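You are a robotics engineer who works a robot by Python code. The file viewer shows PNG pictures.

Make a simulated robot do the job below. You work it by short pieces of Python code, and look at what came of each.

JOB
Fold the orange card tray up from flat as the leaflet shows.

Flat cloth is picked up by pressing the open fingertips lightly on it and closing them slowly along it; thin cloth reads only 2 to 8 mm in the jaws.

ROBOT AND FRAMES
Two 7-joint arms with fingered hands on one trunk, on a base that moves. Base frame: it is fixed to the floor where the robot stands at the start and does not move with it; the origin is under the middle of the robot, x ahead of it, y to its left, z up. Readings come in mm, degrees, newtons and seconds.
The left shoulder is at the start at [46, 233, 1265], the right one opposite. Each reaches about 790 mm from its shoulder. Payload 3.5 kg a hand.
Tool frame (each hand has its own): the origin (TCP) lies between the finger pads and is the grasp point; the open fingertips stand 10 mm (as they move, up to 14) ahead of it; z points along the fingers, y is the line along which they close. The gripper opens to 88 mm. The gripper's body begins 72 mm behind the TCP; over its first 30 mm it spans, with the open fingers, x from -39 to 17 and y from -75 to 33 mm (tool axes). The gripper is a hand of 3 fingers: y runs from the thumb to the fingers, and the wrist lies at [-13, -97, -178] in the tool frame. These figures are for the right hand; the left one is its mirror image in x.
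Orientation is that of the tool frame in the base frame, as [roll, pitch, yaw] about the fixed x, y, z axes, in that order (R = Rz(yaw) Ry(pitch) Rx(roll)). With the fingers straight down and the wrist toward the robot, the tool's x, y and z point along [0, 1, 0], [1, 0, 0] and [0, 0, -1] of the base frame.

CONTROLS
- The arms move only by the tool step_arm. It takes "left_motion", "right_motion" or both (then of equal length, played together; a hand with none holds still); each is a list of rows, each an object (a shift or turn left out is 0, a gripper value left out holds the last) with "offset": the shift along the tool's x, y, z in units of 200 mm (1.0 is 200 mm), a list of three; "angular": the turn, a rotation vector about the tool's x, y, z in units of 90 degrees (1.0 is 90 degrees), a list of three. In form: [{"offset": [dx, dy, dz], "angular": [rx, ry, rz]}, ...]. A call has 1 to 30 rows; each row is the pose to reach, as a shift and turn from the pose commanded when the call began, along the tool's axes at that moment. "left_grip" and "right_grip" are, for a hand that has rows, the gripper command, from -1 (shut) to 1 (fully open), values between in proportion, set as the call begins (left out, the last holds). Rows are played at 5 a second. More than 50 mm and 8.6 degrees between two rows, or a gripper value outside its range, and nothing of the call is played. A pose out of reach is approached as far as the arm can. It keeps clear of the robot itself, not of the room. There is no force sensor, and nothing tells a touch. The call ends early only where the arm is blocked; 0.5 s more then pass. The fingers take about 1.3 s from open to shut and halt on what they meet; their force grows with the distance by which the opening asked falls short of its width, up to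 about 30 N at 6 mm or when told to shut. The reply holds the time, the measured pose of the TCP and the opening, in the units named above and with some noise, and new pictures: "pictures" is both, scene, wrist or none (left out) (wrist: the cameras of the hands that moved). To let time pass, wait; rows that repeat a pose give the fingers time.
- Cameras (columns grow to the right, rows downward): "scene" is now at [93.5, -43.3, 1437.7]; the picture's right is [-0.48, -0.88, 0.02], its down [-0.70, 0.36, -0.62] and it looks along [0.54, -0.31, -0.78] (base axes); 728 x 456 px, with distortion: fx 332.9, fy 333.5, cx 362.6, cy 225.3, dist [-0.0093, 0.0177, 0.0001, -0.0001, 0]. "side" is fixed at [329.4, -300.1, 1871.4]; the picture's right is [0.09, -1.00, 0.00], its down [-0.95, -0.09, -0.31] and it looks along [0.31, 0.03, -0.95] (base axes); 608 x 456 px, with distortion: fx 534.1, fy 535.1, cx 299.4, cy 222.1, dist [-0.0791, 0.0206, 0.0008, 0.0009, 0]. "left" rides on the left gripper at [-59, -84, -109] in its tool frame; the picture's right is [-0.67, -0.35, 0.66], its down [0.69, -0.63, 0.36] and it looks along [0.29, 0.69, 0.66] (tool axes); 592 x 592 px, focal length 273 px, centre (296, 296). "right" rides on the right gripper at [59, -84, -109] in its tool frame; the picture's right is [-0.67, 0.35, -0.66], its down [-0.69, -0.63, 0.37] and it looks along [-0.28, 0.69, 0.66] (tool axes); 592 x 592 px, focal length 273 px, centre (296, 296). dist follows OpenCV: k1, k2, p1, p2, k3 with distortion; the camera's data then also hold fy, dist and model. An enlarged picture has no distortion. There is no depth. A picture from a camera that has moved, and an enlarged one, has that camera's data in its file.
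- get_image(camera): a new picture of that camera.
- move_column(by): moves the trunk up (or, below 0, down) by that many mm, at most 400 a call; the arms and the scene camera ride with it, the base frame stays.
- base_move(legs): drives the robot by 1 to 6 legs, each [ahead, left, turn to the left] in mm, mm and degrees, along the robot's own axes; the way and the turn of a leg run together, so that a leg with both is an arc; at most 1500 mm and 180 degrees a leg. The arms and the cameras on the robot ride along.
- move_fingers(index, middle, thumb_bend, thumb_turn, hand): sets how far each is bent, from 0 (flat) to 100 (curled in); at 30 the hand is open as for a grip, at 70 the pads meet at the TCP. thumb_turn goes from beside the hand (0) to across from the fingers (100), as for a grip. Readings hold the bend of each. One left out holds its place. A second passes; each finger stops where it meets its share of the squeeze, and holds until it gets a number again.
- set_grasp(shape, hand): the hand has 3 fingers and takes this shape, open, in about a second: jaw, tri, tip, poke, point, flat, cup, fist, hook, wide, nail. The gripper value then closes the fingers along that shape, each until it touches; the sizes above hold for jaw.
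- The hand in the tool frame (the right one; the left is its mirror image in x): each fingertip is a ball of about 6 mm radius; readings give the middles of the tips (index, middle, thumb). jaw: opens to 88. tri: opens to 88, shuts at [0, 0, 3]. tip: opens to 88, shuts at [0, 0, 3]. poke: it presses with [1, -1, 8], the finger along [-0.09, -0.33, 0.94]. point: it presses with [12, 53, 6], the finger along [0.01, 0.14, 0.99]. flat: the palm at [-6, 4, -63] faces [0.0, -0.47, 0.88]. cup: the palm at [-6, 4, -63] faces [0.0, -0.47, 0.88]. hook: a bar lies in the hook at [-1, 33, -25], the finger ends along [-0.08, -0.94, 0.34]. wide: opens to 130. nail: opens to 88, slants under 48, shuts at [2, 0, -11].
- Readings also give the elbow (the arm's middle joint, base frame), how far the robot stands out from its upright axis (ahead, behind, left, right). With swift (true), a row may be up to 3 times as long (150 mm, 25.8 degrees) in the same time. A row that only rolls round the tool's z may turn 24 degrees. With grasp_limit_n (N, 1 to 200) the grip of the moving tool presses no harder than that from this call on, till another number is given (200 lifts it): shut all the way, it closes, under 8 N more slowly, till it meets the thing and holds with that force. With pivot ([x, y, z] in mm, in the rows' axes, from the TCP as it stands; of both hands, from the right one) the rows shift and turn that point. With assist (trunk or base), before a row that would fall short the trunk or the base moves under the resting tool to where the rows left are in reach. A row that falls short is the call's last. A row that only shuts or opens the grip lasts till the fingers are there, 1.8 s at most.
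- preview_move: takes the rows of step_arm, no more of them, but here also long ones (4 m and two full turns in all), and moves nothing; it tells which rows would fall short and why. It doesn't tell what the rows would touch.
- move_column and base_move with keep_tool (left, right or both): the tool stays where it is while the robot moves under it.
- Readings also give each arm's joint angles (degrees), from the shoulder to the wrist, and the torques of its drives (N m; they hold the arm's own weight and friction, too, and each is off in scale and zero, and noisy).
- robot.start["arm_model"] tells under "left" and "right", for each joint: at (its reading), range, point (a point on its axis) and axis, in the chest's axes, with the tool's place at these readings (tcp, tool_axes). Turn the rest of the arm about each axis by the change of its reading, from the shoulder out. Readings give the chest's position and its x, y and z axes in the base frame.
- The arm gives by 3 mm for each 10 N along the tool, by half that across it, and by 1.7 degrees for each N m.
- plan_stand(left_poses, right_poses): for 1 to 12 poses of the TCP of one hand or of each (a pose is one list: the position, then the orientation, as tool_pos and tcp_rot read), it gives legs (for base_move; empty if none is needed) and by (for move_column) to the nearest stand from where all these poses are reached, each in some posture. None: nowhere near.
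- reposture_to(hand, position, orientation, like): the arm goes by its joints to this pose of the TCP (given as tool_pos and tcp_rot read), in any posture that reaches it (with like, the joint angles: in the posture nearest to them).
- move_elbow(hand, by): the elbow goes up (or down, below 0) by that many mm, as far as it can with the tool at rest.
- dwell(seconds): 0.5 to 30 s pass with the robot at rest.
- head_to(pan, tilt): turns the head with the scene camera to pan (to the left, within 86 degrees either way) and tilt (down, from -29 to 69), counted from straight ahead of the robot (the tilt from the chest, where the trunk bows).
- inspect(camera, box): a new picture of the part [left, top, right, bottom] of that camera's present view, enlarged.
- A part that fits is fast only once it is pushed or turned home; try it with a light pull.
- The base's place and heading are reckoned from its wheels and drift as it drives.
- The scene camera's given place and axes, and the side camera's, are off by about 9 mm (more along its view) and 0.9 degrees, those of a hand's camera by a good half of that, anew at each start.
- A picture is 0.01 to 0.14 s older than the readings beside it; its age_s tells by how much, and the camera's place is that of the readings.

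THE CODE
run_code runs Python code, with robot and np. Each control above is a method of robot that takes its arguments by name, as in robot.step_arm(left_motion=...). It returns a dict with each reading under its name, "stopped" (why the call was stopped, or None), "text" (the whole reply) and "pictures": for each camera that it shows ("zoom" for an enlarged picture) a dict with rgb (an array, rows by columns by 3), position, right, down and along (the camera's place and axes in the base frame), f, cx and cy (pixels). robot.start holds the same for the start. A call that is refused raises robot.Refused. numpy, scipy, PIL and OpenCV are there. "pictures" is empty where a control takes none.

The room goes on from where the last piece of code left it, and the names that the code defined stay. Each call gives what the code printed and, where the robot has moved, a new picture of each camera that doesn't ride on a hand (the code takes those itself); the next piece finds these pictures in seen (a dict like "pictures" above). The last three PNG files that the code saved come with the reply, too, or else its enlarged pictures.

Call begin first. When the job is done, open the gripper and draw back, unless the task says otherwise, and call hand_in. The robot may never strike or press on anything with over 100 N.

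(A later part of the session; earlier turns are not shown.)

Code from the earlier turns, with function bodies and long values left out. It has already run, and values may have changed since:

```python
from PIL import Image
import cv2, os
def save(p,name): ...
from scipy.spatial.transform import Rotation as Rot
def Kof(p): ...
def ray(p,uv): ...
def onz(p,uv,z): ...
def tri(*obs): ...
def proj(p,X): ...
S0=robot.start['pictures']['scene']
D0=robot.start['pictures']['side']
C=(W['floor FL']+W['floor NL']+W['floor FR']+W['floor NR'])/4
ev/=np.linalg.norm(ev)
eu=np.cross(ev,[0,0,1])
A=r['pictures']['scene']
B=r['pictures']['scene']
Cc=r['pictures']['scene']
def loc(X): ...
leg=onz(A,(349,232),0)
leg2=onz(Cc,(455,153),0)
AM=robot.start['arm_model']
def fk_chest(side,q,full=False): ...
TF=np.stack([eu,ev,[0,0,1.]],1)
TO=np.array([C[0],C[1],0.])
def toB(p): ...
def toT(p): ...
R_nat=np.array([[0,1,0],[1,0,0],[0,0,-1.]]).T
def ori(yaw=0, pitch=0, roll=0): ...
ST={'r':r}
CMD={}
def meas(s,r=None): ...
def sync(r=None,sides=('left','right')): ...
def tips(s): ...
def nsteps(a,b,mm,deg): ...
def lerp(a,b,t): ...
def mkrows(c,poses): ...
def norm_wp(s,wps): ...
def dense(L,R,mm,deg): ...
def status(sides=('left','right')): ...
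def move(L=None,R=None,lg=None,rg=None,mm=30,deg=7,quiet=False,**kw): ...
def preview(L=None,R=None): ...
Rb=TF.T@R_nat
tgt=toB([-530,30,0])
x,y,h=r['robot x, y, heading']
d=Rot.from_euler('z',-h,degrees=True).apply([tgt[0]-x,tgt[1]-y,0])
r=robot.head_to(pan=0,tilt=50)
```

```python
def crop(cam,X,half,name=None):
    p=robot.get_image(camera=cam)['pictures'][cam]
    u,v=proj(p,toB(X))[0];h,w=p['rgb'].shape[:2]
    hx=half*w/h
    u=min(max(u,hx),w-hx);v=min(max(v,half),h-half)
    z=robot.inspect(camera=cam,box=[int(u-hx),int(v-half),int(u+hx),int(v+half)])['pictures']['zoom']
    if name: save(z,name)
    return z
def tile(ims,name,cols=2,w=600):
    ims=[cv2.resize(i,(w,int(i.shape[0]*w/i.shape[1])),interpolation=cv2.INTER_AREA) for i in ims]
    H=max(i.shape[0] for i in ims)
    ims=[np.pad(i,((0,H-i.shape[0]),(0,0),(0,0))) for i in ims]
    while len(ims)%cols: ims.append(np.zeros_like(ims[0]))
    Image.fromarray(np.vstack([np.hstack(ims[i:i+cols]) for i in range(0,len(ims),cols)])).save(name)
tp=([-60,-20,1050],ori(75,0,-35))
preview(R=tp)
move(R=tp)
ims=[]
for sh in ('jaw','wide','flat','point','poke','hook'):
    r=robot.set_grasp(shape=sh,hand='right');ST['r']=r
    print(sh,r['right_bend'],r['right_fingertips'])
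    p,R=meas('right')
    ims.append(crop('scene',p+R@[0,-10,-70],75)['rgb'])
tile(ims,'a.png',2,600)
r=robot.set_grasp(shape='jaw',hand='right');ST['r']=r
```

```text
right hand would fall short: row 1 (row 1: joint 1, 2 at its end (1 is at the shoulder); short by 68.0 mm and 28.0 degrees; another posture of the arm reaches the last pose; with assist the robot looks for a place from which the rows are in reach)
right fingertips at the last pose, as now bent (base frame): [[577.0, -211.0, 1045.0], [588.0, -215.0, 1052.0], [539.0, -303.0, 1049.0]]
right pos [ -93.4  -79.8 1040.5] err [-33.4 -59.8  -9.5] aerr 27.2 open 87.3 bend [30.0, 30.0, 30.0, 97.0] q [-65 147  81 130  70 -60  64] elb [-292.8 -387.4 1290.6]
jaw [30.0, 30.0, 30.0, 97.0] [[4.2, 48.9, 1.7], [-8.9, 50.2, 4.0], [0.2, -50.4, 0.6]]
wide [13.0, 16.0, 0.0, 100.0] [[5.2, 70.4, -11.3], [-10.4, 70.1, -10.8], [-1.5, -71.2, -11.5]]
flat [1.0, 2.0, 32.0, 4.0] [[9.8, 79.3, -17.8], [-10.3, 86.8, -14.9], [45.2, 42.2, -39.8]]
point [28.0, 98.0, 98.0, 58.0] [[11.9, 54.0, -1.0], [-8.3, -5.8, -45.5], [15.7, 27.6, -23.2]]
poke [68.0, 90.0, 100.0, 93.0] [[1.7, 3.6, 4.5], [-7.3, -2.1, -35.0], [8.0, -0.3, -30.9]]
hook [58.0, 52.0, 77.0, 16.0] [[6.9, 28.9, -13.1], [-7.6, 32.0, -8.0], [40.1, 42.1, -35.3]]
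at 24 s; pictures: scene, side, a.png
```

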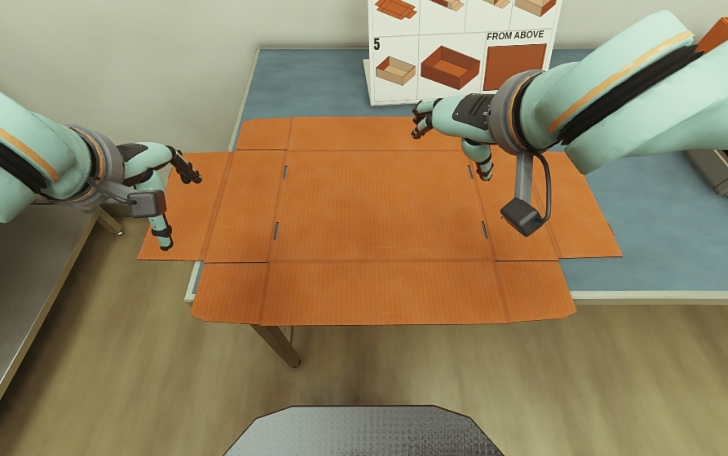

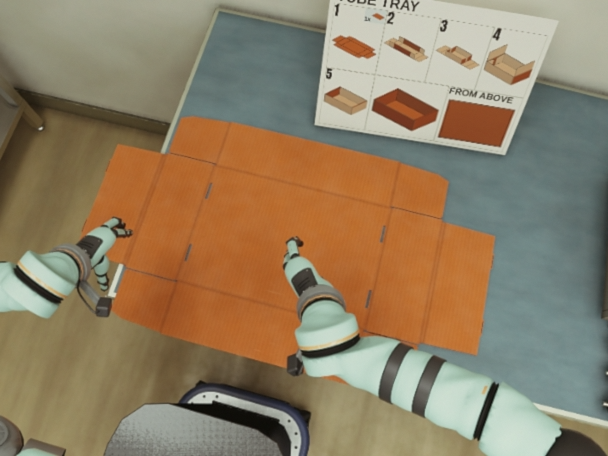

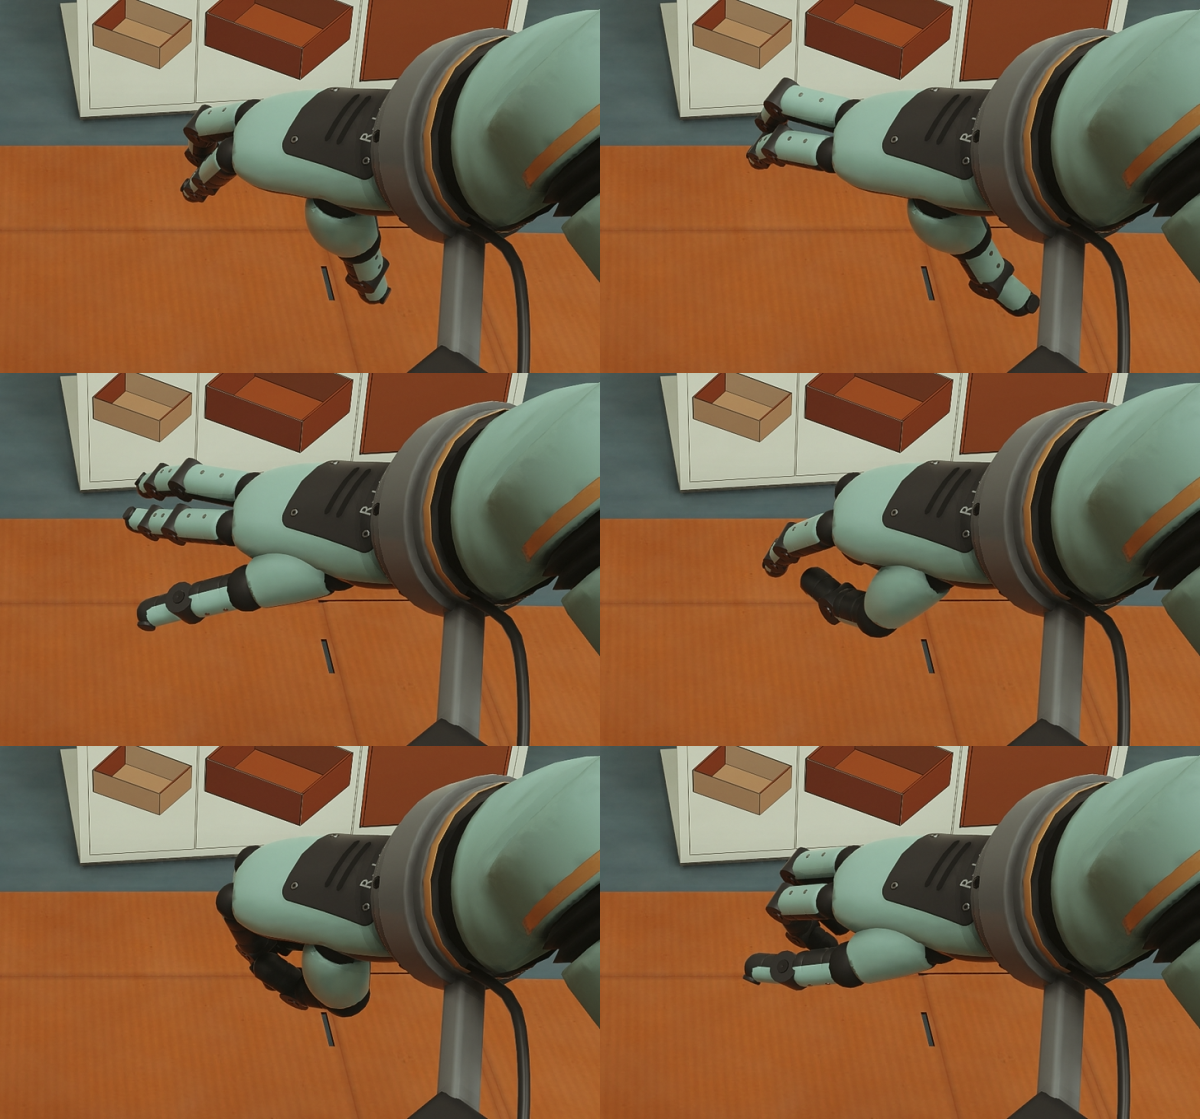

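```python
from scipy.optimize import least_squares
sync()
def chestT():
    r=ST['r']; return toT(r['chest position']), TF.T@np.array(r['chest axes']).T
def fk(s,q,ch=None,full=False):
    cp,cR=ch or chestT()
    p,R,P,AX=fk_chest(s,q,True)
    return (cp+cR@p,cR@R,cp+P@cR.T,AX@cR.T) if full else (cp+cR@p,cR@R)
RNG={s:np.array(AM[s]['range']) for s in AM}
def ik(s,pose,q0,ch=None,it=60,null=0.05):
    q=np.array(q0,float);lo,hi=RNG[s][:,0],RNG[s][:,1];mid=(lo+hi)/2;hw=(hi-lo)/2
    for k in range(it):
        p,R,P,AX=fk(s,q,ch,True)
        e=np.r_[(pose[0]-p)/200,Rot.from_matrix(pose[1]@R.T).as_rotvec()]
        J=np.vstack([np.cross(AX,p-P).T/200,AX.T])
        Ji=J.T@np.linalg.inv(J@J.T+1e-3*np.eye(6))
        x=(q-mid)/hw
        g=-x**5*null*(3 if k<it-10 else 0)
        dq=Ji@e+(np.eye(7)-Ji@J)@g
        m=np.abs(dq).max()
        if m>0.3: dq*=0.3/m
        q=np.clip(q+np.degrees(dq),lo,hi)
    p,R,P,AX=fk(s,q,ch,True)
    err=np.linalg.norm(pose[0]-p)+3*np.degrees(Rot.from_matrix(pose[1]@R.T).magnitude())
    return q,err,min((q-lo).min(),(hi-q).min()),P[3]
def iks(s,pose,n=14,ch=None,show=True):
    rs=np.random.RandomState(0);out=[]
    for i in range(n):
        q0=RNG[s][:,0]+(0.15+0.7*rs.rand(7))*(RNG[s][:,1]-RNG[s][:,0])
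        q,e,m,el=ik(s,pose,q0,ch)
        if e<2 and not any(np.abs(q-o[0]).max()<20 for o in out): out.append((q,m,el))
    out.sort(key=lambda o:-o[1])
    if show:
        for o in out[:5]: print('   ',np.round(o[0]).astype(int),'margin %.0f'%o[1],'elbow',np.round(o[2]))
    return out
import time;t=time.time()
for nm,pose in [('nat',(np.array([-60,-120,900.]),ori(0))),('yaw45',(np.array([-60,-120,900.]),ori(45))),('yaw90',(np.array([-60,-120,900.]),ori(90))),('pitch40',(np.array([-260,-120,830.]),ori(20,40)))]:
    print(nm);iks('right',pose)
print(time.time()-t)
```

```text
nat
    [  27    2   -8  121   42 -129   60] margin 23 elbow [-356. -203.  884.]
    [  54   53  -54  122   66 -103  105] margin 22 elbow [-264. -398. 1055.]
    [ 26 -11  -1 121 122 125 136] margin 12 elbow [-370. -142.  886.]
    [ 100   59 -109  123 -158   71  -94] margin 6 elbow [-217. -366. 1234.]
yaw45
    [  31   27  -12  114   80 -110   28] margin 30 elbow [-327. -324.  925.]
    [ 40  49 -32 115  81 -84  33] margin 29 elbow [-305. -404. 1005.]
    [  98   68 -110  116 -128   29 -143] margin 28 elbow [-245. -403. 1234.]
    [ 32  -9  15 114 140 141  85] margin 14 elbow [-339. -153.  898.]
yaw90
    [  42   35  -18   96  114 -112  -12] margin 48 elbow [-282. -348.  975.]
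    [  51   51  -39   97 -113   88  107] margin 47 elbow [-269. -396. 1042.]
    [  91   64 -100   98  -59   46  104] margin 46 elbow [-233. -395. 1205.]
    [ 53  53 -44  97 120 -83 -24] margin 44 elbow [-266. -402. 1057.]
    [ 112  -22  132   97  -22 -127 -101] margin 1 elbow [-228.  -15. 1173.]
pitch40
    [-44   7 -16 137  63 -21 -56] margin 7 elbow [-715. -219.  954.]
    [-40  21 -23 137   6 -10   1] margin 7 elbow [-699. -291.  954.]
    [-37  27 -26 137 -27 -12  38] margin 7 elbow [-688. -317.  956.]
    [-12  56 -55 138 -57 -52 105] margin 6 elbow [-551. -446.  982.]
    [  34   63 -107  139  -39  -97  136] margin 5 elbow [-372. -453. 1017.]
1.8674886226654053
at 24 s; pictures: none, as the robot has not moved
```

```python
def repost(s,pose,like=None):
    pos=toB(pose[0]);e=Rot.from_matrix(TF@pose[1]).as_euler('xyz',degrees=True)
    a=dict(hand=s,position=[float(x) for x in pos],orientation=[float(x) for x in e])
    if like is not None: a['like']=[float(x) for x in like]
    r=robot.reposture_to(**a);ST['r']=r
    CMD[s]=(np.array(pose[0],float),pose[1])
    if r['stopped']: print('STOPPED',r['stopped']);sync(sides=[s])
    status([s])
def move(L=None,R=None,lg=None,rg=None,mm=30,deg=7,quiet=False,check=True,**kw):
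    D=dense(L,R,mm,deg);n=len(next(iter(D.values())))
    for i in range(0,n,30):
        a={s+'_motion':mkrows(CMD[s],D[s][i:i+30]) for s in D}
        if check:
            t=robot.preview_move(**a)['text']
            if 'fall short' in t: print(t); raise RuntimeError('would fall short (nothing of this chunk moved)')
        a.update(kw)
        if lg is not None and 'left' in D: a['left_grip']=lg
        if rg is not None and 'right' in D: a['right_grip']=rg
        r=robot.step_arm(**a);ST['r']=r
        head=r['text'][:r['text'].find('time_s')].strip()
        if head: print('TEXT:',head)
        if r['stopped'] or 'short' in r['text']:
            print('STOPPED',r['stopped'],[l for l in r['text'].split('\n') if 'short' in l]); sync(sides=list(D)); status(list(D)); raise RuntimeError('stopped')
        for s in D: CMD[s]=D[s][i:i+30][-1]
    if not quiet: status(list(D))
    return r
pr=(np.array([-60,-170,1000.]),ori(30)); pl=(np.array([-60,200,1000.]),ori(-30))
qr=ik('right',pr,[50,52,-45,118,75,-90,60]);ql=ik('left',pl,[50,52,-45,118,75,-90,60]);print(qr,ql)
repost('right',pr,qr[0]); repost('left',pl,ql[0])
def cam(c,name=None):
    p=robot.get_image(camera=c)['pictures'][c]
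    if name: save(p,name)
    return p
L1=cam('left','a.png');R1=cam('right','b.png')
```

```text
(array([ 54.5,  70.6, -37.2, 122.4,  91.6, -81.8,  54.6]), np.float64(2.0249162864650755e-13), np.float64(21.59961310114852), array([-304.7, -456.8, 1123.6])) (array([ 58.7,  67.1, -40.9, 123.4,  89.6, -85. ,  61.4]), np.float64(4.016070047761745e-13), np.float64(20.57421683756715), array([-280. ,  502.4, 1120.7]))
right pos [ -60.7 -170.   999.5] err [-0.7  0.  -0.5] aerr 0.1 open 86.1 bend [31.0, 30.0, 30.0, 97.0] q [ 56  72 -38 124  92 -82  56] elb [-305.8 -459.3 1127.9]
left pos [ -60.4  199.7 1000.5] err [-0.4 -0.3  0.5] aerr 0.1 open 87.7 bend [30.0, 30.0, 30.0, 97.0] q [ 59  68 -42 124  90 -84  62] elb [-282.9  502.2 1128.7]
at 30 s; pictures: scene, side, a.png, b.png
```

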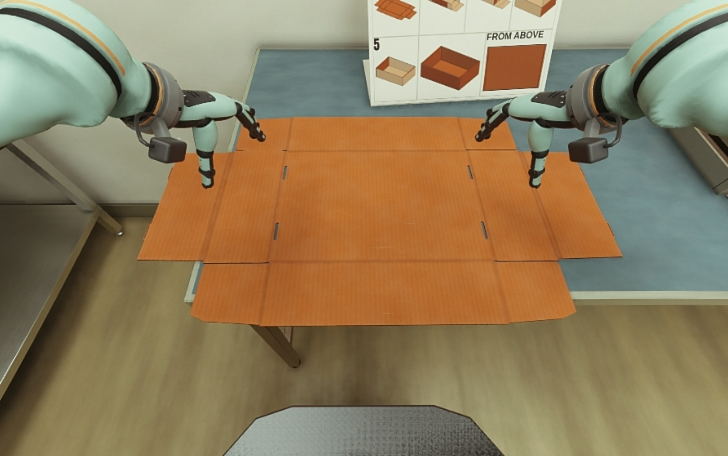

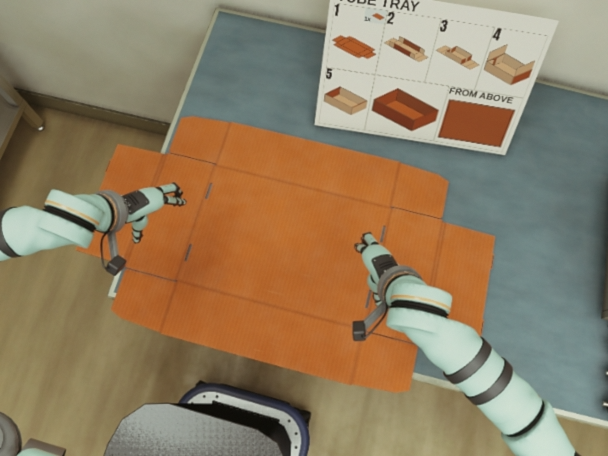

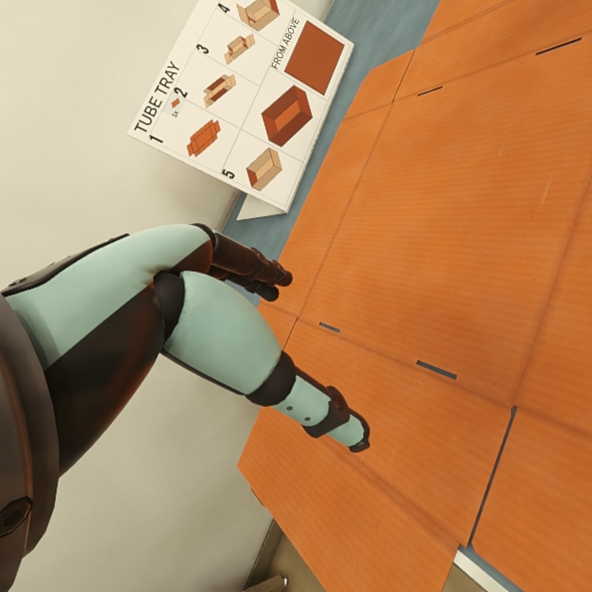

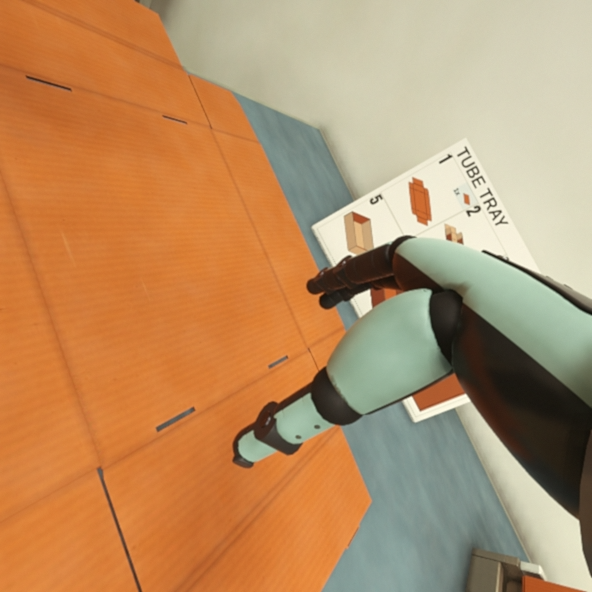

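```python
from scipy import ndimage as ndi
SL=np.array([[68.5,185.5,830],[-68.5,185.5,830],[68.5,-185.5,830],[-68.5,-185.5,830.]])
def find_slots(p,SL=SL,tol=16):
    im=p['rgb'].astype(float); o=(im[...,0]-im[...,2])/(im[...,0]+im[...,2]+1)
    out={}
    for i,X in enumerate(SL):
        if (toB(X)-p['position'])@p['along']<20: continue
        u,v=proj(p,toB(X))[0]
        e=proj(p,[toB(X+[18,0,0]),toB(X-[18,0,0])]);h=int(np.linalg.norm(e[0]-e[1])/2+tol)
        if not(h<u<im.shape[1]-h and h<v<im.shape[0]-h): continue
        x0,y0=int(u-h),int(v-h);w=im[y0:y0+2*h,x0:x0+2*h,0]
        bg=np.median(w);m=w<bg*0.78
        lab,n=ndi.label(m,np.ones((3,3)));best=None
        for k in range(1,n+1):
            ys,xs=np.nonzero(lab==k)
            if len(xs)<6 or xs.min()==0 or ys.min()==0 or xs.max()==2*h-1 or ys.max()==2*h-1: continue
            c=np.array([xs.mean()+x0,ys.mean()+y0]);d=np.linalg.norm(c-[u,v])
            ln=np.hypot(np.ptp(xs),np.ptp(ys))/np.linalg.norm(e[0]-e[1])
            if d<tol and 0.75<ln<1.35 and (best is None or d<best[0]): best=(d,c)
        if best: out[i]=best[1]
    return out
V=[('left',L1),('right',R1),('scene',cam('scene')),('side',cam('side'))]
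for (pl_,pr_) in [(([-40,260,960],ori(-10,-15)),([-40,-260,960],ori(10,-15))),(([60,230,980],ori(-70,-10)),([60,-230,980],ori(70,-10))),(([-100,230,1040],ori(-35,-20)),([-100,-230,1040],ori(35,-20)))]:
    move(L=pl_,R=pr_,quiet=True); robot.dwell(seconds=0.5)
    V+=[('left',cam('left')),('right',cam('right')),('scene',cam('scene')),('side',cam('side'))]
OBS=[]
for c,p in V:
    f=find_slots(p); print(c,{i:np.round(uv-proj(p,toB(SL[i]))[0],1) for i,uv in f.items()})
    OBS+=[(c,p,i,uv) for i,uv in f.items()]
```

```text
left {0: array([ 4.8, -6.7]), 1: array([ 7.2, -8.9]), 2: array([ 4.4, -4.8]), 3: array([ 5.8, -5.3])}
right {0: array([2.5, 4.3]), 1: array([2.4, 5.7]), 2: array([2.5, 5.1]), 3: array([3.2, 7.7])}
scene {0: array([-0.6,  0.3]), 1: array([-0.5,  2.5]), 2: array([4. , 1.2]), 3: array([5.3, 2.3])}
side {0: array([-1.3, -0.2]), 1: array([-1.4, -0.1]), 2: array([-0.5,  0.2])}
left {0: array([ 4.8, -8.6]), 1: array([  6.7, -10.8])}
right {2: array([5.7, 4.7]), 3: array([9. , 5.6])}
scene {0: array([-0.6,  0.5]), 1: array([-0.5,  2.4]), 2: array([3.8, 0.6]), 3: array([5.3, 2.3])}
side {0: array([-1.3, -0.4]), 1: array([-1.4, -0.3]), 2: array([-0.4,  0.2]), 3: array([-0.3, -0.3])}
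left {0: array([-0.5, -9.4]), 1: array([ -2.9, -10.5]), 2: array([-0.3, -4.8]), 3: array([-0.5, -4.6])}
right {0: array([1.2, 3.6]), 1: array([0.1, 3.1]), 2: array([-0.2,  8.1]), 3: array([-3.5,  9. ])}
scene {0: array([-0.6,  0.2]), 1: array([-0.5,  2.2]), 2: array([4. , 0.9]), 3: array([5.3, 2.4])}
side {0: array([-1.3, -0.2]), 1: array([-1.3, -0.5]), 2: array([-0.4,  0.2]), 3: array([-0.3, -0.1])}
left {1: array([ 2.8, -8.3]), 2: array([ 3.4, -7.2])}
right {0: array([3.5, 4.9]), 3: array([3.6, 4.8])}
scene {0: array([-0.6,  0.3]), 1: array([-0.4,  2.3]), 2: array([4., 1.]), 3: array([5.3, 2.2])}
side {0: array([-1.3, -0.3]), 1: array([-1.4, -0. ]), 2: array([-0.4,  0.3]), 3: array([-0.3, -0.3])}
at 38 s; pictures: scene, side
```

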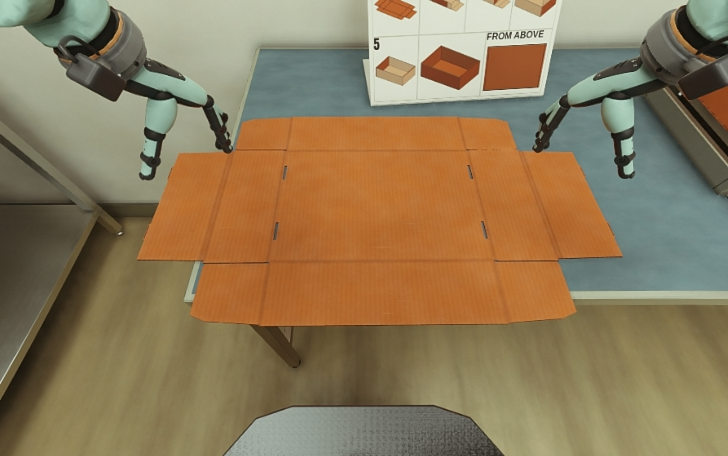

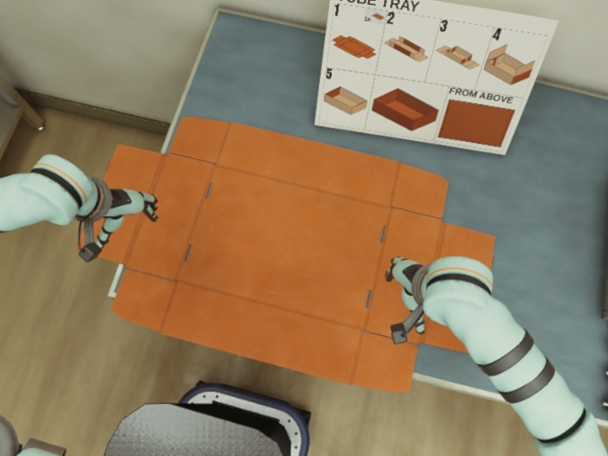

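```python
CAMS=['left','right','scene','side']
def corr(p,x):
    M=np.stack([p['right'],p['down'],p['along']],1)
    q=dict(p);q['position']=np.array(p['position'])+M@x[:3]
    M2=M@Rot.from_rotvec(np.radians(x[3:6])).as_matrix()
    q['right'],q['down'],q['along']=M2.T
    return q
def slots_of(y):
    Rz=Rot.from_euler('z',y[3],degrees=True).as_matrix()
    return np.array([Rz@[a*y[4],b*y[5],0]+y[:3] for a,b in ((1,1),(-1,1),(1,-1),(-1,-1))])
def res(x):
    S=slots_of(x[24:]);out=[]
    for c,p,i,uv in OBS:
        k=CAMS.index(c);out+=list((proj(corr(p,x[6*k:6*k+6]),toB(S[i]))[0]-uv)/(0.7 if k<2 else 1.0))
    for k in range(4):
        sp,sa=(3,0.35) if k<2 else (7,0.6)
        out+=list(x[6*k:6*k+3]/sp)+list(x[6*k+3:6*k+6]/sa)
    return np.array(out)
sol=least_squares(res,np.r_[np.zeros(24),0,0,830,0,68.5,185.5],loss='soft_l1')
np.set_printoptions(precision=2);print(sol.x[:24].reshape(4,6),sol.x[24:],np.sqrt(np.mean(sol.fun[:-24]**2)))
print(np.sqrt(np.diag(np.linalg.inv(sol.jac.T@sol.jac)))[24:]);np.set_printoptions(precision=1)
CAL={c:sol.x[6*k:6*k+6] for k,c in enumerate(CAMS)}
```

```text
[[ 0.52  4.71  3.23 -0.26  0.08 -0.34]
 [-2.71  1.8   4.3   0.02 -0.16 -0.29]
 [ 0.35  0.12 20.41  0.07  0.3  -0.21]
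 [ 1.22  1.93  4.31 -0.05  0.39 -0.25]] [  1.22  -7.19 822.66   0.22  69.05 186.48] 0.6304535872751452
[0.58 0.49 2.   0.14 0.31 0.55]
at 38 s; pictures: none, as the robot has not moved
```

```python
TO=TO+TF@np.array([1.2,-7.2,0]); sync()
def cam(c,name=None):
    p=corr(robot.get_image(camera=c)['pictures'][c],CAL[c])
    if name: save(p,name)
    return p
def zoom(c,box,name=None):
    z=corr(robot.inspect(camera=c,box=[int(b) for b in box])['pictures']['zoom'],CAL[c])
    if name: save(z,name)
    return z
def onzT(p,uv,z): return toT(onz(p,uv,z))
def triT(*o):
    x,e=tri(*o);return toT(x),e
def tool_force(s,r=None):
    r=r or ST['r'];return np.array(r[s+'_joint torques'])
move(L=([0,90,880],ori(-70)),R=([-150,-260,960],ori(25)),lg=-1)
move(L=([0,90,846],None))
print(ST['r']['left_fingertips'])
for z in np.arange(843,822,-1.5):
    move(L=([0,90,z],None),quiet=True,check=False)
    p,R=meas('left');print(z,p-CMD['left'][0],tips('left')[:,2],ST['r']['left_bend'],ST['r']['left_joint torques'])
    if p[2]-z>2.0: break
```

```text
left pos [  3.4  88.  878.9] err [ 3.4 -2.  -1.1] aerr 0.2 open 4.2 bend [68.0, 69.0, 65.0, 100.0] q [ 58  36 -45  87  95 -76   0] elb [-224.8  387.2 1025.9]
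right pos [-149.2 -258.7  958.3] err [ 0.8  1.3 -1.7] aerr 0.4 open 86.1 bend [31.0, 30.0, 30.0, 97.0] q [ 32 105 -36 138  80 -44  49] elb [-433.5 -494.1 1231.2]
left pos [  1.5  89.2 844.1] err [ 1.5 -0.8 -1.9] aerr 0.2 open 0.2 bend [72.0, 72.0, 73.0, 100.0] q [ 55  34 -46  84  92 -72  -5] elb [-231.3  381.8 1008.9]
[[-5.7, -2.6, 2.3], [10.8, -0.6, 1.9], [2.1, 1.5, -0.2]]
843.0 [ 0.8 -0.7 -1.3] [839.4 839.7 841.8] [72.0, 72.0, 72.0, 100.0] [10.98, 4.95, 3.59, 4.25, 0.12, 0.56, 0.14]
841.5 [ 0.5 -0.3 -1.6] [840.4 837.9 841.5] [73.0, 72.0, 75.0, 100.0] [10.81, 4.7, 3.55, 3.56, 0.18, 0.53, 0.11]
840.0 [ 2.2 -0.6 -1.4] [837.3 836.6 840.2] [73.0, 72.0, 76.0, 100.0] [10.65, 4.98, 3.56, 3.66, 0.18, 0.52, 0.14]
838.5 [ 0.9  0.3 -1.3] [835.9 835.2 839.7] [73.0, 72.0, 76.0, 100.0] [10.88, 4.97, 3.61, 3.83, 0.17, 0.51, 0.16]
837.0 [ 1.2  0.6 -1.2] [834.5 833.8 838.3] [73.0, 72.0, 76.0, 100.0] [10.76, 4.81, 3.46, 3.39, 0.19, 0.57, 0.13]
835.5 [ 1.6  0.2 -1.7] [832.5 831.8 836.3] [73.0, 72.0, 76.0, 100.0] [10.82, 4.5, 3.61, 3.38, 0.18, 0.6, 0.07]
834.0 [ 0.9  0.2 -2.2] [830.5 829.8 834.3] [73.0, 72.0, 76.0, 100.0] [11.04, 4.6, 3.47, 4.0, 0.14, 0.53, 0.1]
832.5 [ 1.9  0.6 -0.8] [830.4 830.1 834.2] [73.0, 72.0, 76.0, 100.0] [9.95, 4.34, 3.1, 3.16, 0.04, 0.45, 0.07]
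831.0 [2.  0.5 0.5] [830.2 829.9 834. ] [73.0, 72.0, 76.0, 100.0] [9.22, 4.63, 2.66, 2.35, -0.08, 0.24, 0.07]
829.5 [ 1.9 -0.1  0.8] [829.  828.8 832.8] [73.0, 72.0, 76.0, 100.0] [7.16, 6.34, 1.81, 0.61, -0.34, -0.32, 0.07]
828.0 [ 2.  -0.3  1.9] [828.6 828.4 832.4] [73.0, 72.0, 76.0, 100.0] [6.97, 5.62, 1.27, -0.02, -0.61, -0.55, 0.09]
826.5 [ 1.5 -1.1  2.9] [828.8 828.8 832. ] [73.0, 73.0, 77.0, 100.0] [6.17, 6.84, 1.03, -1.49, -1.21, -0.75, -0.05]
at 49 s; pictures: scene, side
```

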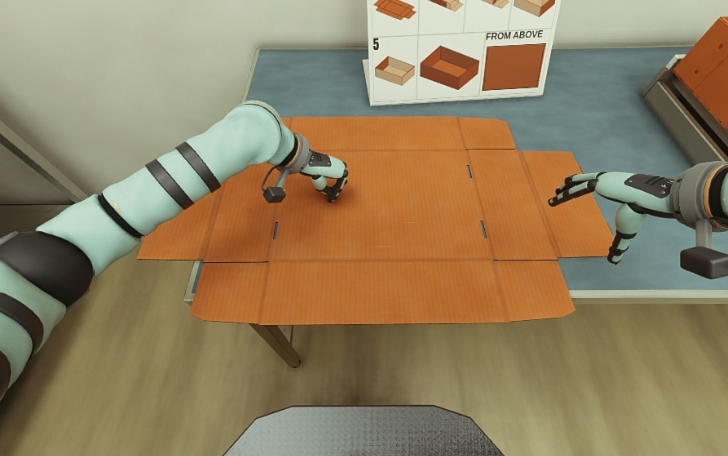

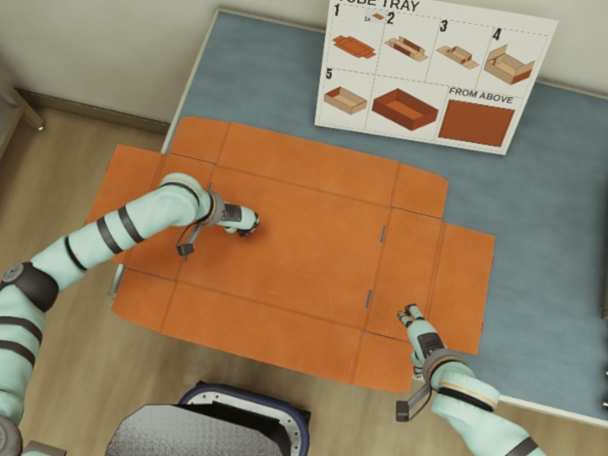

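```python
ZC=823.5; ZH=822.
def shape(s,sh):
    r=robot.set_grasp(shape=sh,hand=s);ST['r']=r;r=robot.dwell(seconds=0.5);ST['r']=r
    print(s,sh,r[s+'_bend'],r[s+'_fingertips'])
def fingers(s,**k):
    r=robot.move_fingers(hand=s,**k);ST['r']=r
    print(s,r[s+'_bend'],r[s+'_fingertips'])
def at(X,R,t): return (np.array(X,float)-R@np.array(t,float),R)
move(L=([0,90,827.5],None))
shape('right','flat')
tm=np.array(ST['r']['right_fingertips'][1])
def nearpt(ang,rad,v,off=7.5,u0=-131):
    a=np.radians(ang); d=np.array([-np.cos(a),0,np.sin(a)]); n=np.array([-np.sin(a),0,-np.cos(a)])
    return np.array([u0,v,ZH])+d*rad+n*off
for yaw,v in ((20,-80),(35,-100),(45,-120)):
    Rr=ori(yaw,10)
    path=[at([-275,v,900],Rr,tm),at([-275,v,795],Rr,tm),at([-215,v,795],Rr,tm)]+[at(nearpt(a,82,v),Rr,tm) for a in range(0,141,20)]
    print(yaw,v);preview(R=path)
```

```text
left pos [  1.9  88.9 829.3] err [ 1.9 -1.1  1.8] aerr 0.3 open 0.2 bend [73.0, 73.0, 78.0, 100.0] q [ 54  33 -46  82  91 -71  -7] elb [-235.3  379.6 1003. ]
right flat [0.0, 0.0, 70.0, 1.0] [[9.7, 79.0, -17.9], [-9.2, 89.1, -15.8], [33.9, 46.8, -38.9]]
20 -80
right hand would fall short: row 1, 2, 3, 4, 5, 6, 7, 8, 9, 10 (row 1: joint 4 at its end (1 is at the shoulder); short by 238.0 mm and 9.0 degrees; another posture of the arm reaches the last pose; with assist the robot looks for a place from which the rows are in reach)
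right fingertips at the last pose, as now bent (base frame): [[523.0, -303.0, 879.0], [536.0, -320.0, 878.0], [484.0, -286.0, 893.0]]
35 -100
right hand would fall short: row 1, 2, 3, 4, 5, 6, 7, 8, 9, 10, 11 (row 1: joint 4 at its end (1 is at the shoulder); short by 182.0 mm and 10.0 degrees; another posture of the arm reaches the last pose; with assist the robot looks for a place from which the rows are in reach)
right fingertips at the last pose, as now bent (base frame): [[516.0, -327.0, 879.0], [533.0, -340.0, 878.0], [473.0, -321.0, 894.0]]
45 -120
right hand would fall short: row 1, 2, 3, 4, 5, 6, 11 (row 1: joint 1, 4 at its end (1 is at the shoulder); short by 150.0 mm and 14.0 degrees; another posture of the arm reaches the last pose; with assist the robot looks for a place from which the rows are in reach)
right fingertips at the last pose, as now bent (base frame): [[510.0, -350.0, 879.0], [530.0, -360.0, 879.0], [468.0, -351.0, 894.0]]
at 51 s; pictures: scene, side
```

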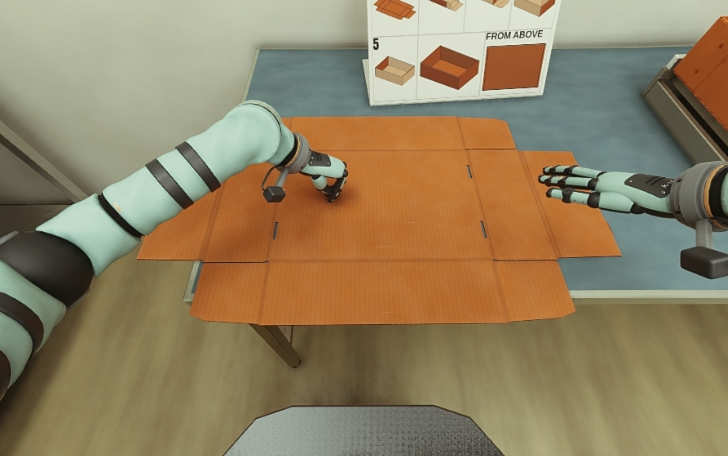

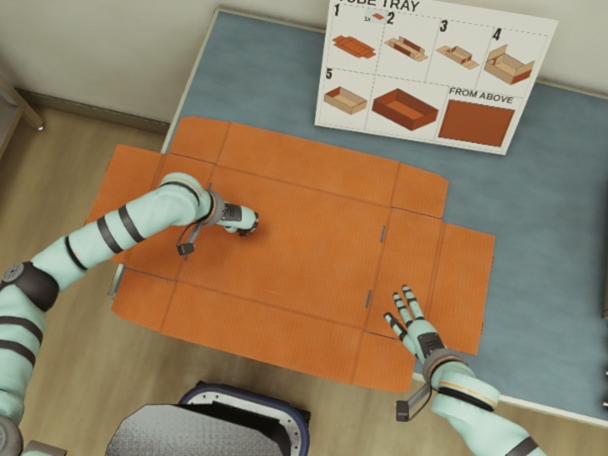

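```python
move(L=([0,90,900],None),lg=-0.85)
def drive(du,dv=0,dh=0,**k):
    r=robot.base_move(legs=[[float(du),float(dv),float(dh)]],**k)
    if r['stopped']: print('STOPPED',r['stopped'])
    sync(r); x,y,h=r['robot x, y, heading']; print('base',toT([x,y,0]),h+9.48)
def column(by,**k):
    r=robot.move_column(by=by,**k)
    if r['stopped']: print('STOPPED',r['stopped'])
    sync(r); print('chest',toT(r['chest position']),r['trunk travel left (down, up)'])
drive(-90,0)
preview(L=[([-10,90,900],ori(-40)),([-10,90,826],ori(-40))])
for yaw,v in ((25,-60),(35,-80),(45,-80)):
    Rr=ori(yaw,10)
    path=[at([-265,v,870],Rr,tm),at([-265,v,795],Rr,tm),at([-215,v,795],Rr,tm)]+[at(nearpt(a,82,v),Rr,tm) for a in range(0,141,20)]
    print(yaw,v);preview(R=path)
```

```text
left pos [  0.8  92.7 899.6] err [ 0.8  2.7 -0.4] aerr 0.2 open 2.8 bend [74.0, 75.0, 79.0, 100.0] q [ 60  38 -45  89  97 -77   2] elb [-220.3  394.3 1039.4]
base [-624.    37.5    0. ] -0.21999999999999886
every row is in reach
left fingertips at the last pose, as now bent (base frame): [[622.0, -166.0, 827.0], [632.0, -156.0, 829.0], [633.0, -170.0, 830.0]]
25 -60
right hand would fall short: row 1, 2 (row 1: joint 4 at its end (1 is at the shoulder); short by 181.0 mm and 8.0 degrees; another posture of the arm reaches the last pose; with assist the robot looks for a place from which the rows are in reach)
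right fingertips at the last pose, as now bent (base frame): [[526.0, -285.0, 882.0], [541.0, -300.0, 882.0], [485.0, -271.0, 897.0]]
35 -80
right hand would fall short: row 1, 2 (row 1: joint 4 at its end (1 is at the shoulder); short by 143.0 mm and 9.0 degrees; another posture of the arm reaches the last pose; with assist the robot looks for a place from which the rows are in reach)
right fingertips at the last pose, as now bent (base frame): [[520.0, -307.0, 882.0], [537.0, -320.0, 882.0], [478.0, -301.0, 897.0]]
45 -80
right hand would fall short: row 1 (row 1: joint 4 at its end (1 is at the shoulder); short by 100.0 mm and 11.0 degrees; another posture of the arm reaches the last pose; with assist the robot looks for a place from which the rows are in reach)
right fingertips at the last pose, as now bent (base frame): [[518.0, -311.0, 882.0], [537.0, -320.0, 882.0], [475.0, -312.0, 897.0]]
at 54 s; pictures: scene, side
```

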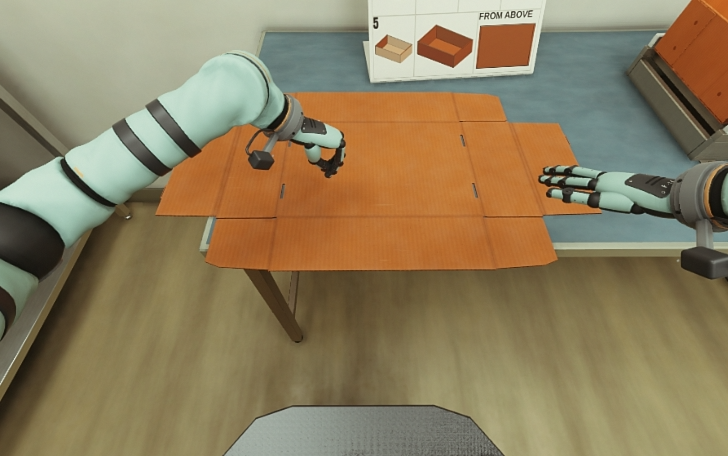

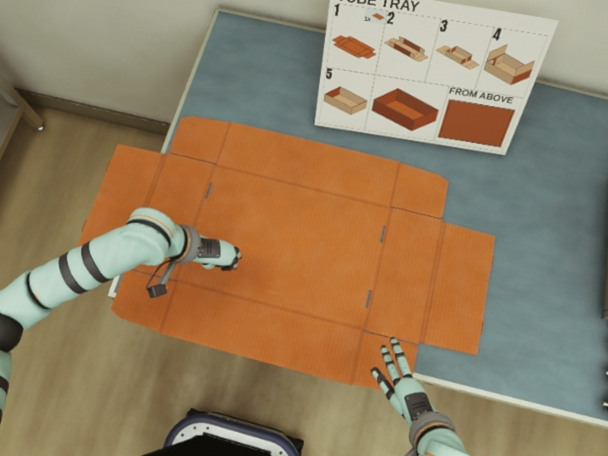

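```python
def qnow(s): return np.array(ST['r'][s+'_joint angles'])
def track(s,path,q0=None,ch=None,show=True):
    q=qnow(s) if q0 is None else q0;out=[]
    prev=None
    for P in path:
        P=(np.array(P[0],float),P[1])
        if prev is not None:
            k=nsteps(prev,P,40,15)
            for j in range(1,k): q=ik(s,lerp(prev,P,j/k),q,ch,it=14)[0]
        q,e,m,el=ik(s,P,q,ch,it=25);prev=P;out.append((q,e,m,el))
        if show: print('  ',np.round(P[0]),np.round(q).astype(int),'err %.0f marg %.0f'%(e,m),np.round(el))
    return out
status()
for yaw,v,pit in ((45,-80,10),(45,-150,10),(45,-100,0),(55,-120,0)):
    Rr=ori(yaw,pit)
    path=[CMD['right'],at([-255,-200,900],Rr,tm),at([-255,-200,795],Rr,tm),at([-215,v,795],Rr,tm)]+[at(nearpt(a,82,v),Rr,tm) for a in (0,45,90,140)]
    print(yaw,v);track('right',path);preview(R=path[1:])
```

```text
left pos [-88.7  92.6 898.5] err [0. 0. 0.] aerr 0.0 open 2.9 bend [74.0, 75.0, 79.0, 100.0] q [ 60  38 -45  88  97 -77   2] elb [-309.5  395.2 1038. ]
right pos [-240.2 -258.9  957.4] err [0. 0. 0.] aerr 0.0 open 0.0 bend [0.0, 0.0, 70.0, 1.0] q [ 32 105 -36 138  80 -44  48] elb [-523.8 -491.9 1231.7]
45 -80
   [-240. -259.  957.] [ 29 105 -34 137  80 -44  48] err 0 marg 7 [-524. -493. 1229.]
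   [-322. -254.  869.] [ -9 107 -29 138 -10  -6  83] err 0 marg 6 [-549. -496. 1228.]
   [-322. -254.  764.] [  7  87 -53 124  -3  -7  62] err 0 marg 20 [-548. -502. 1119.]
   [-282. -134.  764.] [ 30  70 -69 127  16 -34  60] err 0 marg 17 [-471. -467. 1047.]
   [-280. -134.  783.] [ 31  72 -67 130  20 -36  59] err 0 marg 14 [-470. -471. 1058.]
   [-261. -134.  844.] [ 39  78 -66 136  34 -39  58] err 0 marg 8 [-454. -477. 1100.]
   [-205. -134.  873.] [ 51  77 -68 129  49 -37  49] err 0 marg 15 [-423. -467. 1122.]
   [-140. -134.  849.] [ 57  69 -72 112  59 -31  35] err 0 marg 32 [-387. -443. 1108.]
every row is in reach
right fingertips at the last pose, as now bent (base frame): [[518.0, -311.0, 882.0], [537.0, -320.0, 882.0], [475.0, -312.0, 897.0]]
45 -150
   [-240. -259.  957.] [ 29 105 -34 137  80 -44  48] err 0 marg 7 [-524. -493. 1229.]
   [-322. -254.  869.] [ -9 107 -29 138 -10  -6  83] err 0 marg 6 [-549. -496. 1228.]
   [-322. -254.  764.] [  7  87 -53 124  -3  -7  62] err 0 marg 20 [-548. -502. 1119.]
   [-282. -204.  764.] [ 27  81 -68 124   9 -18  60] err 0 marg 20 [-495. -489. 1095.]
   [-280. -204.  783.] [ 29  83 -68 127  12 -18  59] err 0 marg 17 [-494. -492. 1111.]
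   [-261. -204.  844.] [ 42  91 -73 132  27 -19  54] err 0 marg 12 [-484. -493. 1162.]
   [-205. -204.  873.] [ 62  89 -84 125  52 -17  37] err 0 marg 19 [-450. -482. 1182.]
   [-140. -204.  849.] [ 71  79 -94 109  71 -11  17] err 0 marg 35 [-399. -457. 1170.]
every row is in reach
right fingertips at the last pose, as now bent (base frame): [[506.0, -380.0, 882.0], [526.0, -389.0, 882.0], [464.0, -381.0, 897.0]]
45 -100
   [-240. -259.  957.] [ 29 105 -34 137  80 -44  48] err 0 marg 7 [-524. -493. 1229.]
   [-325. -256.  884.] [ 10 110 -39 141  62 -18  26] err 0 marg 3 [-541. -491. 1244.]
   [-325. -256.  779.] [  6  88 -45 129  50 -25  22] err 0 marg 15 [-547. -502. 1124.]
   [-285. -156.  779.] [ 18  66 -46 129  51 -53  34] err 0 marg 15 [-504. -464. 1021.]
   [-283. -156.  799.] [ 19  67 -45 132  54 -55  36] err 0 marg 12 [-500. -468. 1030.]
   [-264. -156.  859.] [ 26  72 -41 136  66 -61  39] err 0 marg 8 [-477. -475. 1064.]
   [-208. -156.  888.] [ 37  70 -41 127  78 -64  34] err 0 marg 17 [-440. -464. 1075.]
   [-143. -156.  865.] [ 43  62 -44 111  81 -62  23] err 0 marg 33 [-406. -437. 1054.]
every row is in reach
right fingertips at the last pose, as now bent (base frame): [[515.0, -330.0, 884.0], [534.0, -340.0, 882.0], [475.0, -329.0, 905.0]]
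55 -120
   [-240. -259.  957.] [ 29 105 -34 137  80 -44  48] err 0 marg 7 [-524. -493. 1229.]
   [-314. -268.  884.] [ 15 109 -42 135 105 -20 -23] err 0 marg 9 [-539. -493. 1238.]
   [-314. -268.  779.] [ 12  89 -48 123  83 -23 -16] err 0 marg 21 [-535. -502. 1129.]
   [-274. -188.  779.] [ 20  72 -47 123  68 -43   9] err 0 marg 21 [-499. -477. 1052.]
   [-272. -188.  799.] [ 22  74 -46 126  71 -44  10] err 0 marg 18 [-496. -481. 1065.]
   [-253. -188.  859.] [ 29  79 -43 129  82 -49  13] err 0 marg 15 [-481. -486. 1101.]
   [-197. -188.  888.] [ 39  76 -43 120  94 -55   8] err 0 marg 24 [-446. -474. 1102.]
   [-132. -188.  865.] [ 45  65 -45 103  98 -59  -1] err 0 marg 41 [-407. -444. 1070.]
every row is in reach
right fingertips at the last pose, as now bent (base frame): [[510.0, -354.0, 884.0], [531.0, -360.0, 882.0], [470.0, -360.0, 905.0]]
at 54 s; pictures: scene, side
```

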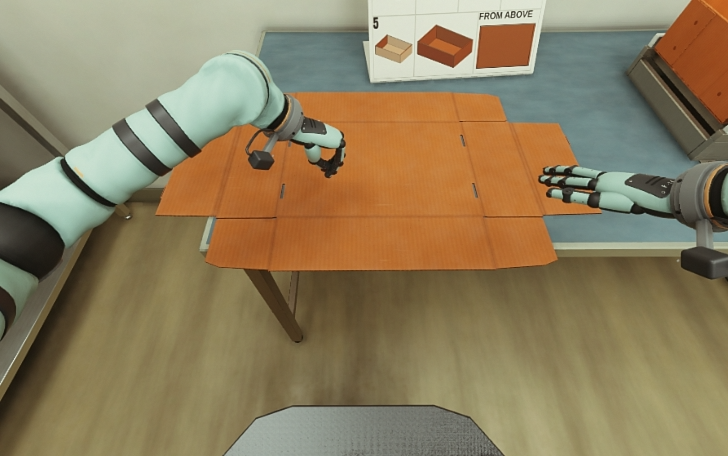

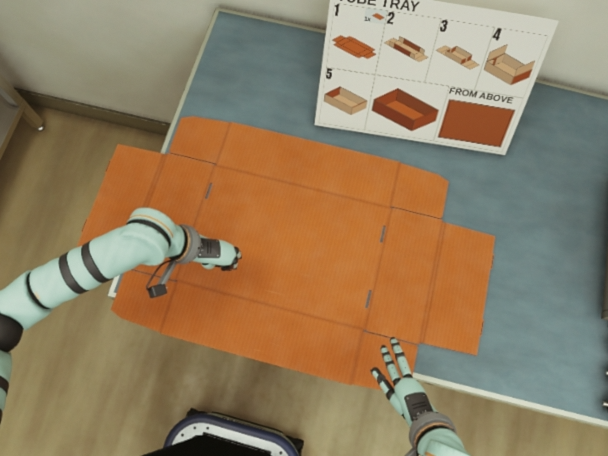

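```python
CAMT={'left':np.array([-59,-84,-109.]),'right':np.array([59,-84,-109.])}
fingers('left',index=45,middle=45,thumb_bend=40)
fingers('left',index=62,middle=62,thumb_bend=52)
def lowest(s,R):
    T=np.array(ST['r'][s+'_fingertips']);z=(T@R.T)[:,2];return T[np.argmin(z)]
def press(s,uv,R,depth=3.5,z0=None,verbose=True,start=14):
    z0=ZC if z0 is None else z0
    t=lowest(s,R);k='L' if s=='left' else 'R'
    move(**{k:at([uv[0],uv[1],z0+6+start],R,t)},quiet=True)
    e0=meas(s)[0]-CMD[s][0]
    P=at([uv[0],uv[1],z0+6-depth-e0[2]],R,t)
    move(**{k:P},mm=6,quiet=True)
    if verbose: print(s,'press: e0',e0,'e',meas(s)[0]-CMD[s][0],'tips',tips(s).round(1).tolist(),'tq',ST['r'][s+'_joint torques'],ST['r'][s+'_bend'])
Rl=ori(-50,-15)
P=at([10,90,830],Rl,lowest('left',Rl));c=P[0]+Rl@CAMT['left'];print('cam',c,np.hypot(c[0]+131,c[2]-ZH))
press('left',(10,90),Rl)
Rr=ori(45,8);v=-100
move(R=[at([-260,-200,900],Rr,tm),at([-260,-200,797],Rr,tm),at([-255,v-20,797],Rr,tm),at([-217,v,797],Rr,tm)])
print(tips('right'))
cam('right','a.png');
```

```text
left [75.0, 76.0, 79.0, 100.0] [[-3.6, -2.9, -2.7], [8.6, -3.2, -6.7], [1.0, 5.2, -3.8]]
left [75.0, 76.0, 80.0, 100.0] [[-4.2, -4.3, -3.9], [8.6, -3.2, -6.7], [0.8, 5.0, -5.8]]
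cam [-73.9  97.  952.7] 142.64571752782535
left press: e0 [ 1.  -2.8  1.3] e [ 1.1 -0.8  6.1] tips [[1.2, 93.2, 831.4], [12.4, 100.7, 834.2], [10.1, 89.6, 830.5]] tq [6.82, 1.07, 0.57, 1.25, 0.26, 0.01, 0.14] [76.0, 76.0, 81.0, 100.0]
right pos [-285.5 -153.9  771. ] err [-1.2  0.5  2. ] aerr 0.1 open 0.0 bend [0.0, 1.0, 70.0, 1.0] q [ 29  73 -67 128  21 -34  56] elb [-477.  -476.4 1063.3]
[[-238.8  -93.4  799.6]
 [-220.   -98.9  797.3]
 [-280.5 -100.9  816. ]]
at 62 s; pictures: scene, side, a.png
```

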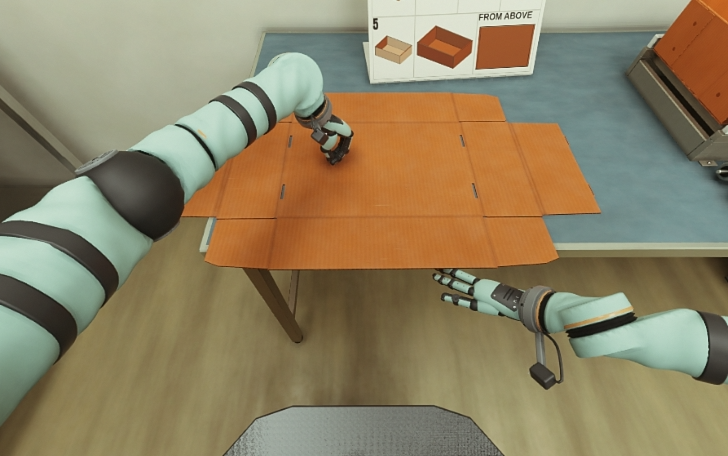

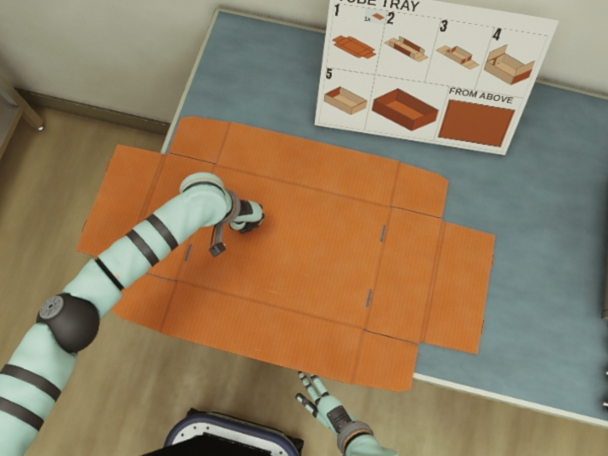

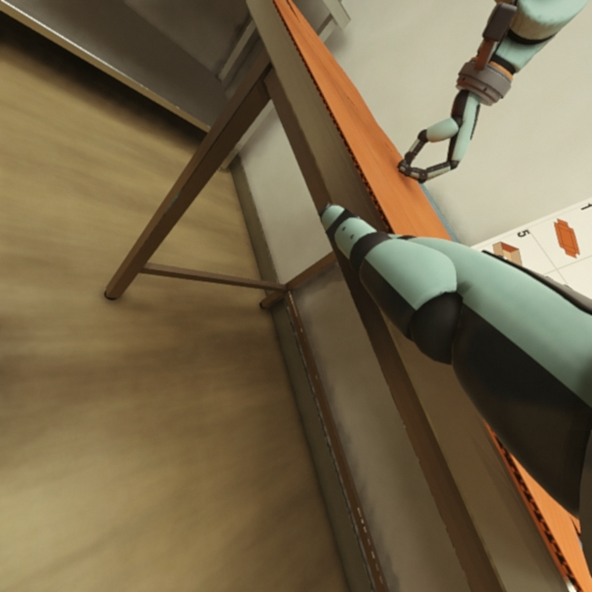

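```python
p,R=CMD['left']
move(L=(p+[0,0,40],R))
print(ST['r']['left_fingertips'])
z=zoom('right',[370,90,490,210],'a.png')
r=move(L=[CMD['left']]*8,lg=1)
print(r['text'])
cam('left','b.png');
```

```text
left pos [  4.2  93.8 860.7] err [-1.1 -0.5  0.3] aerr 0.2 open 0.0 bend [76.0, 76.0, 81.0, 100.0] q [ 75  20 -50  47  91 -81   7] elb [-268.9  287.3 1074.5]
[[-4.2, -4.3, -3.9], [9.2, -3.6, -7.0], [0.8, 4.6, -6.0]]
left pos [  4.1  94.  860.5] err [-1.2 -0.3  0.1] aerr 0.1 open 82.2 bend [31.0, 30.0, 34.0, 97.0] q [ 75  20 -50  47  91 -81   7] elb [-268.9  287.3 1074.5]
time_s: 69.7
left_tool_pos: [641.2, -162.2, 860.5]
left_tcp_rot: [-164.9, 0.1, 30.5]
left_opening: 82.2
left_shape: jaw
left_bend: [31.0, 30.0, 34.0, 97.0]
left_fingertips: [[-6.6, 48.2, 2.5], [8.8, 49.6, 3.2], [0.0, -50.6, 1.3]]
left_joint angles: [75.0, 20.4, -50.3, 46.6, 90.7, -81.1, 7.3]
left_joint torques: [13.6, 4.92, 2.68, 2.97, 0.12, 0.43, 0.14]
left_elbow: [403.8, 73.4, 1074.5]
right_tool_pos: [316.1, -359.5, 770.7]
right_tcp_rot: [172.1, 0.0, 125.3]
right_opening: 0.0
right_shape: flat
right_bend: [0.0, 0.0, 70.0, 0.0]
right_fingertips: [[9.7, 79.0, -17.9], [-9.3, 89.1, -17.0], [33.9, 46.8, -38.9]]
right_joint angles: [28.9, 73.4, -67.2, 128.6, 20.8, -33.7, 56.4]
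right_joint torques: [6.48, 8.28, 2.74, 4.77, -0.2, 0.15, 0.06]
right_elbow: [70.1, -644.7, 1068.1]
left joints allow a turn about the tool's z of: [20.0, -90.0]
trunk travel left (down, up): [-238.0, 216.0]
robot x, y, heading: [12.7, -114.6, -9.7]
stands out: [685.0, 265.0, 324.0, 577.0]
chest position: [24.1, -118.3, 1163.5]
chest axes: [[0.9775, -0.1687, -0.1264], [0.1702, 0.9854, 0.001], [0.1244, -0.0225, 0.992]]
head pan, tilt: [0.0, 50.1]
at 70 s; pictures: scene, side, a.png, b.png
```

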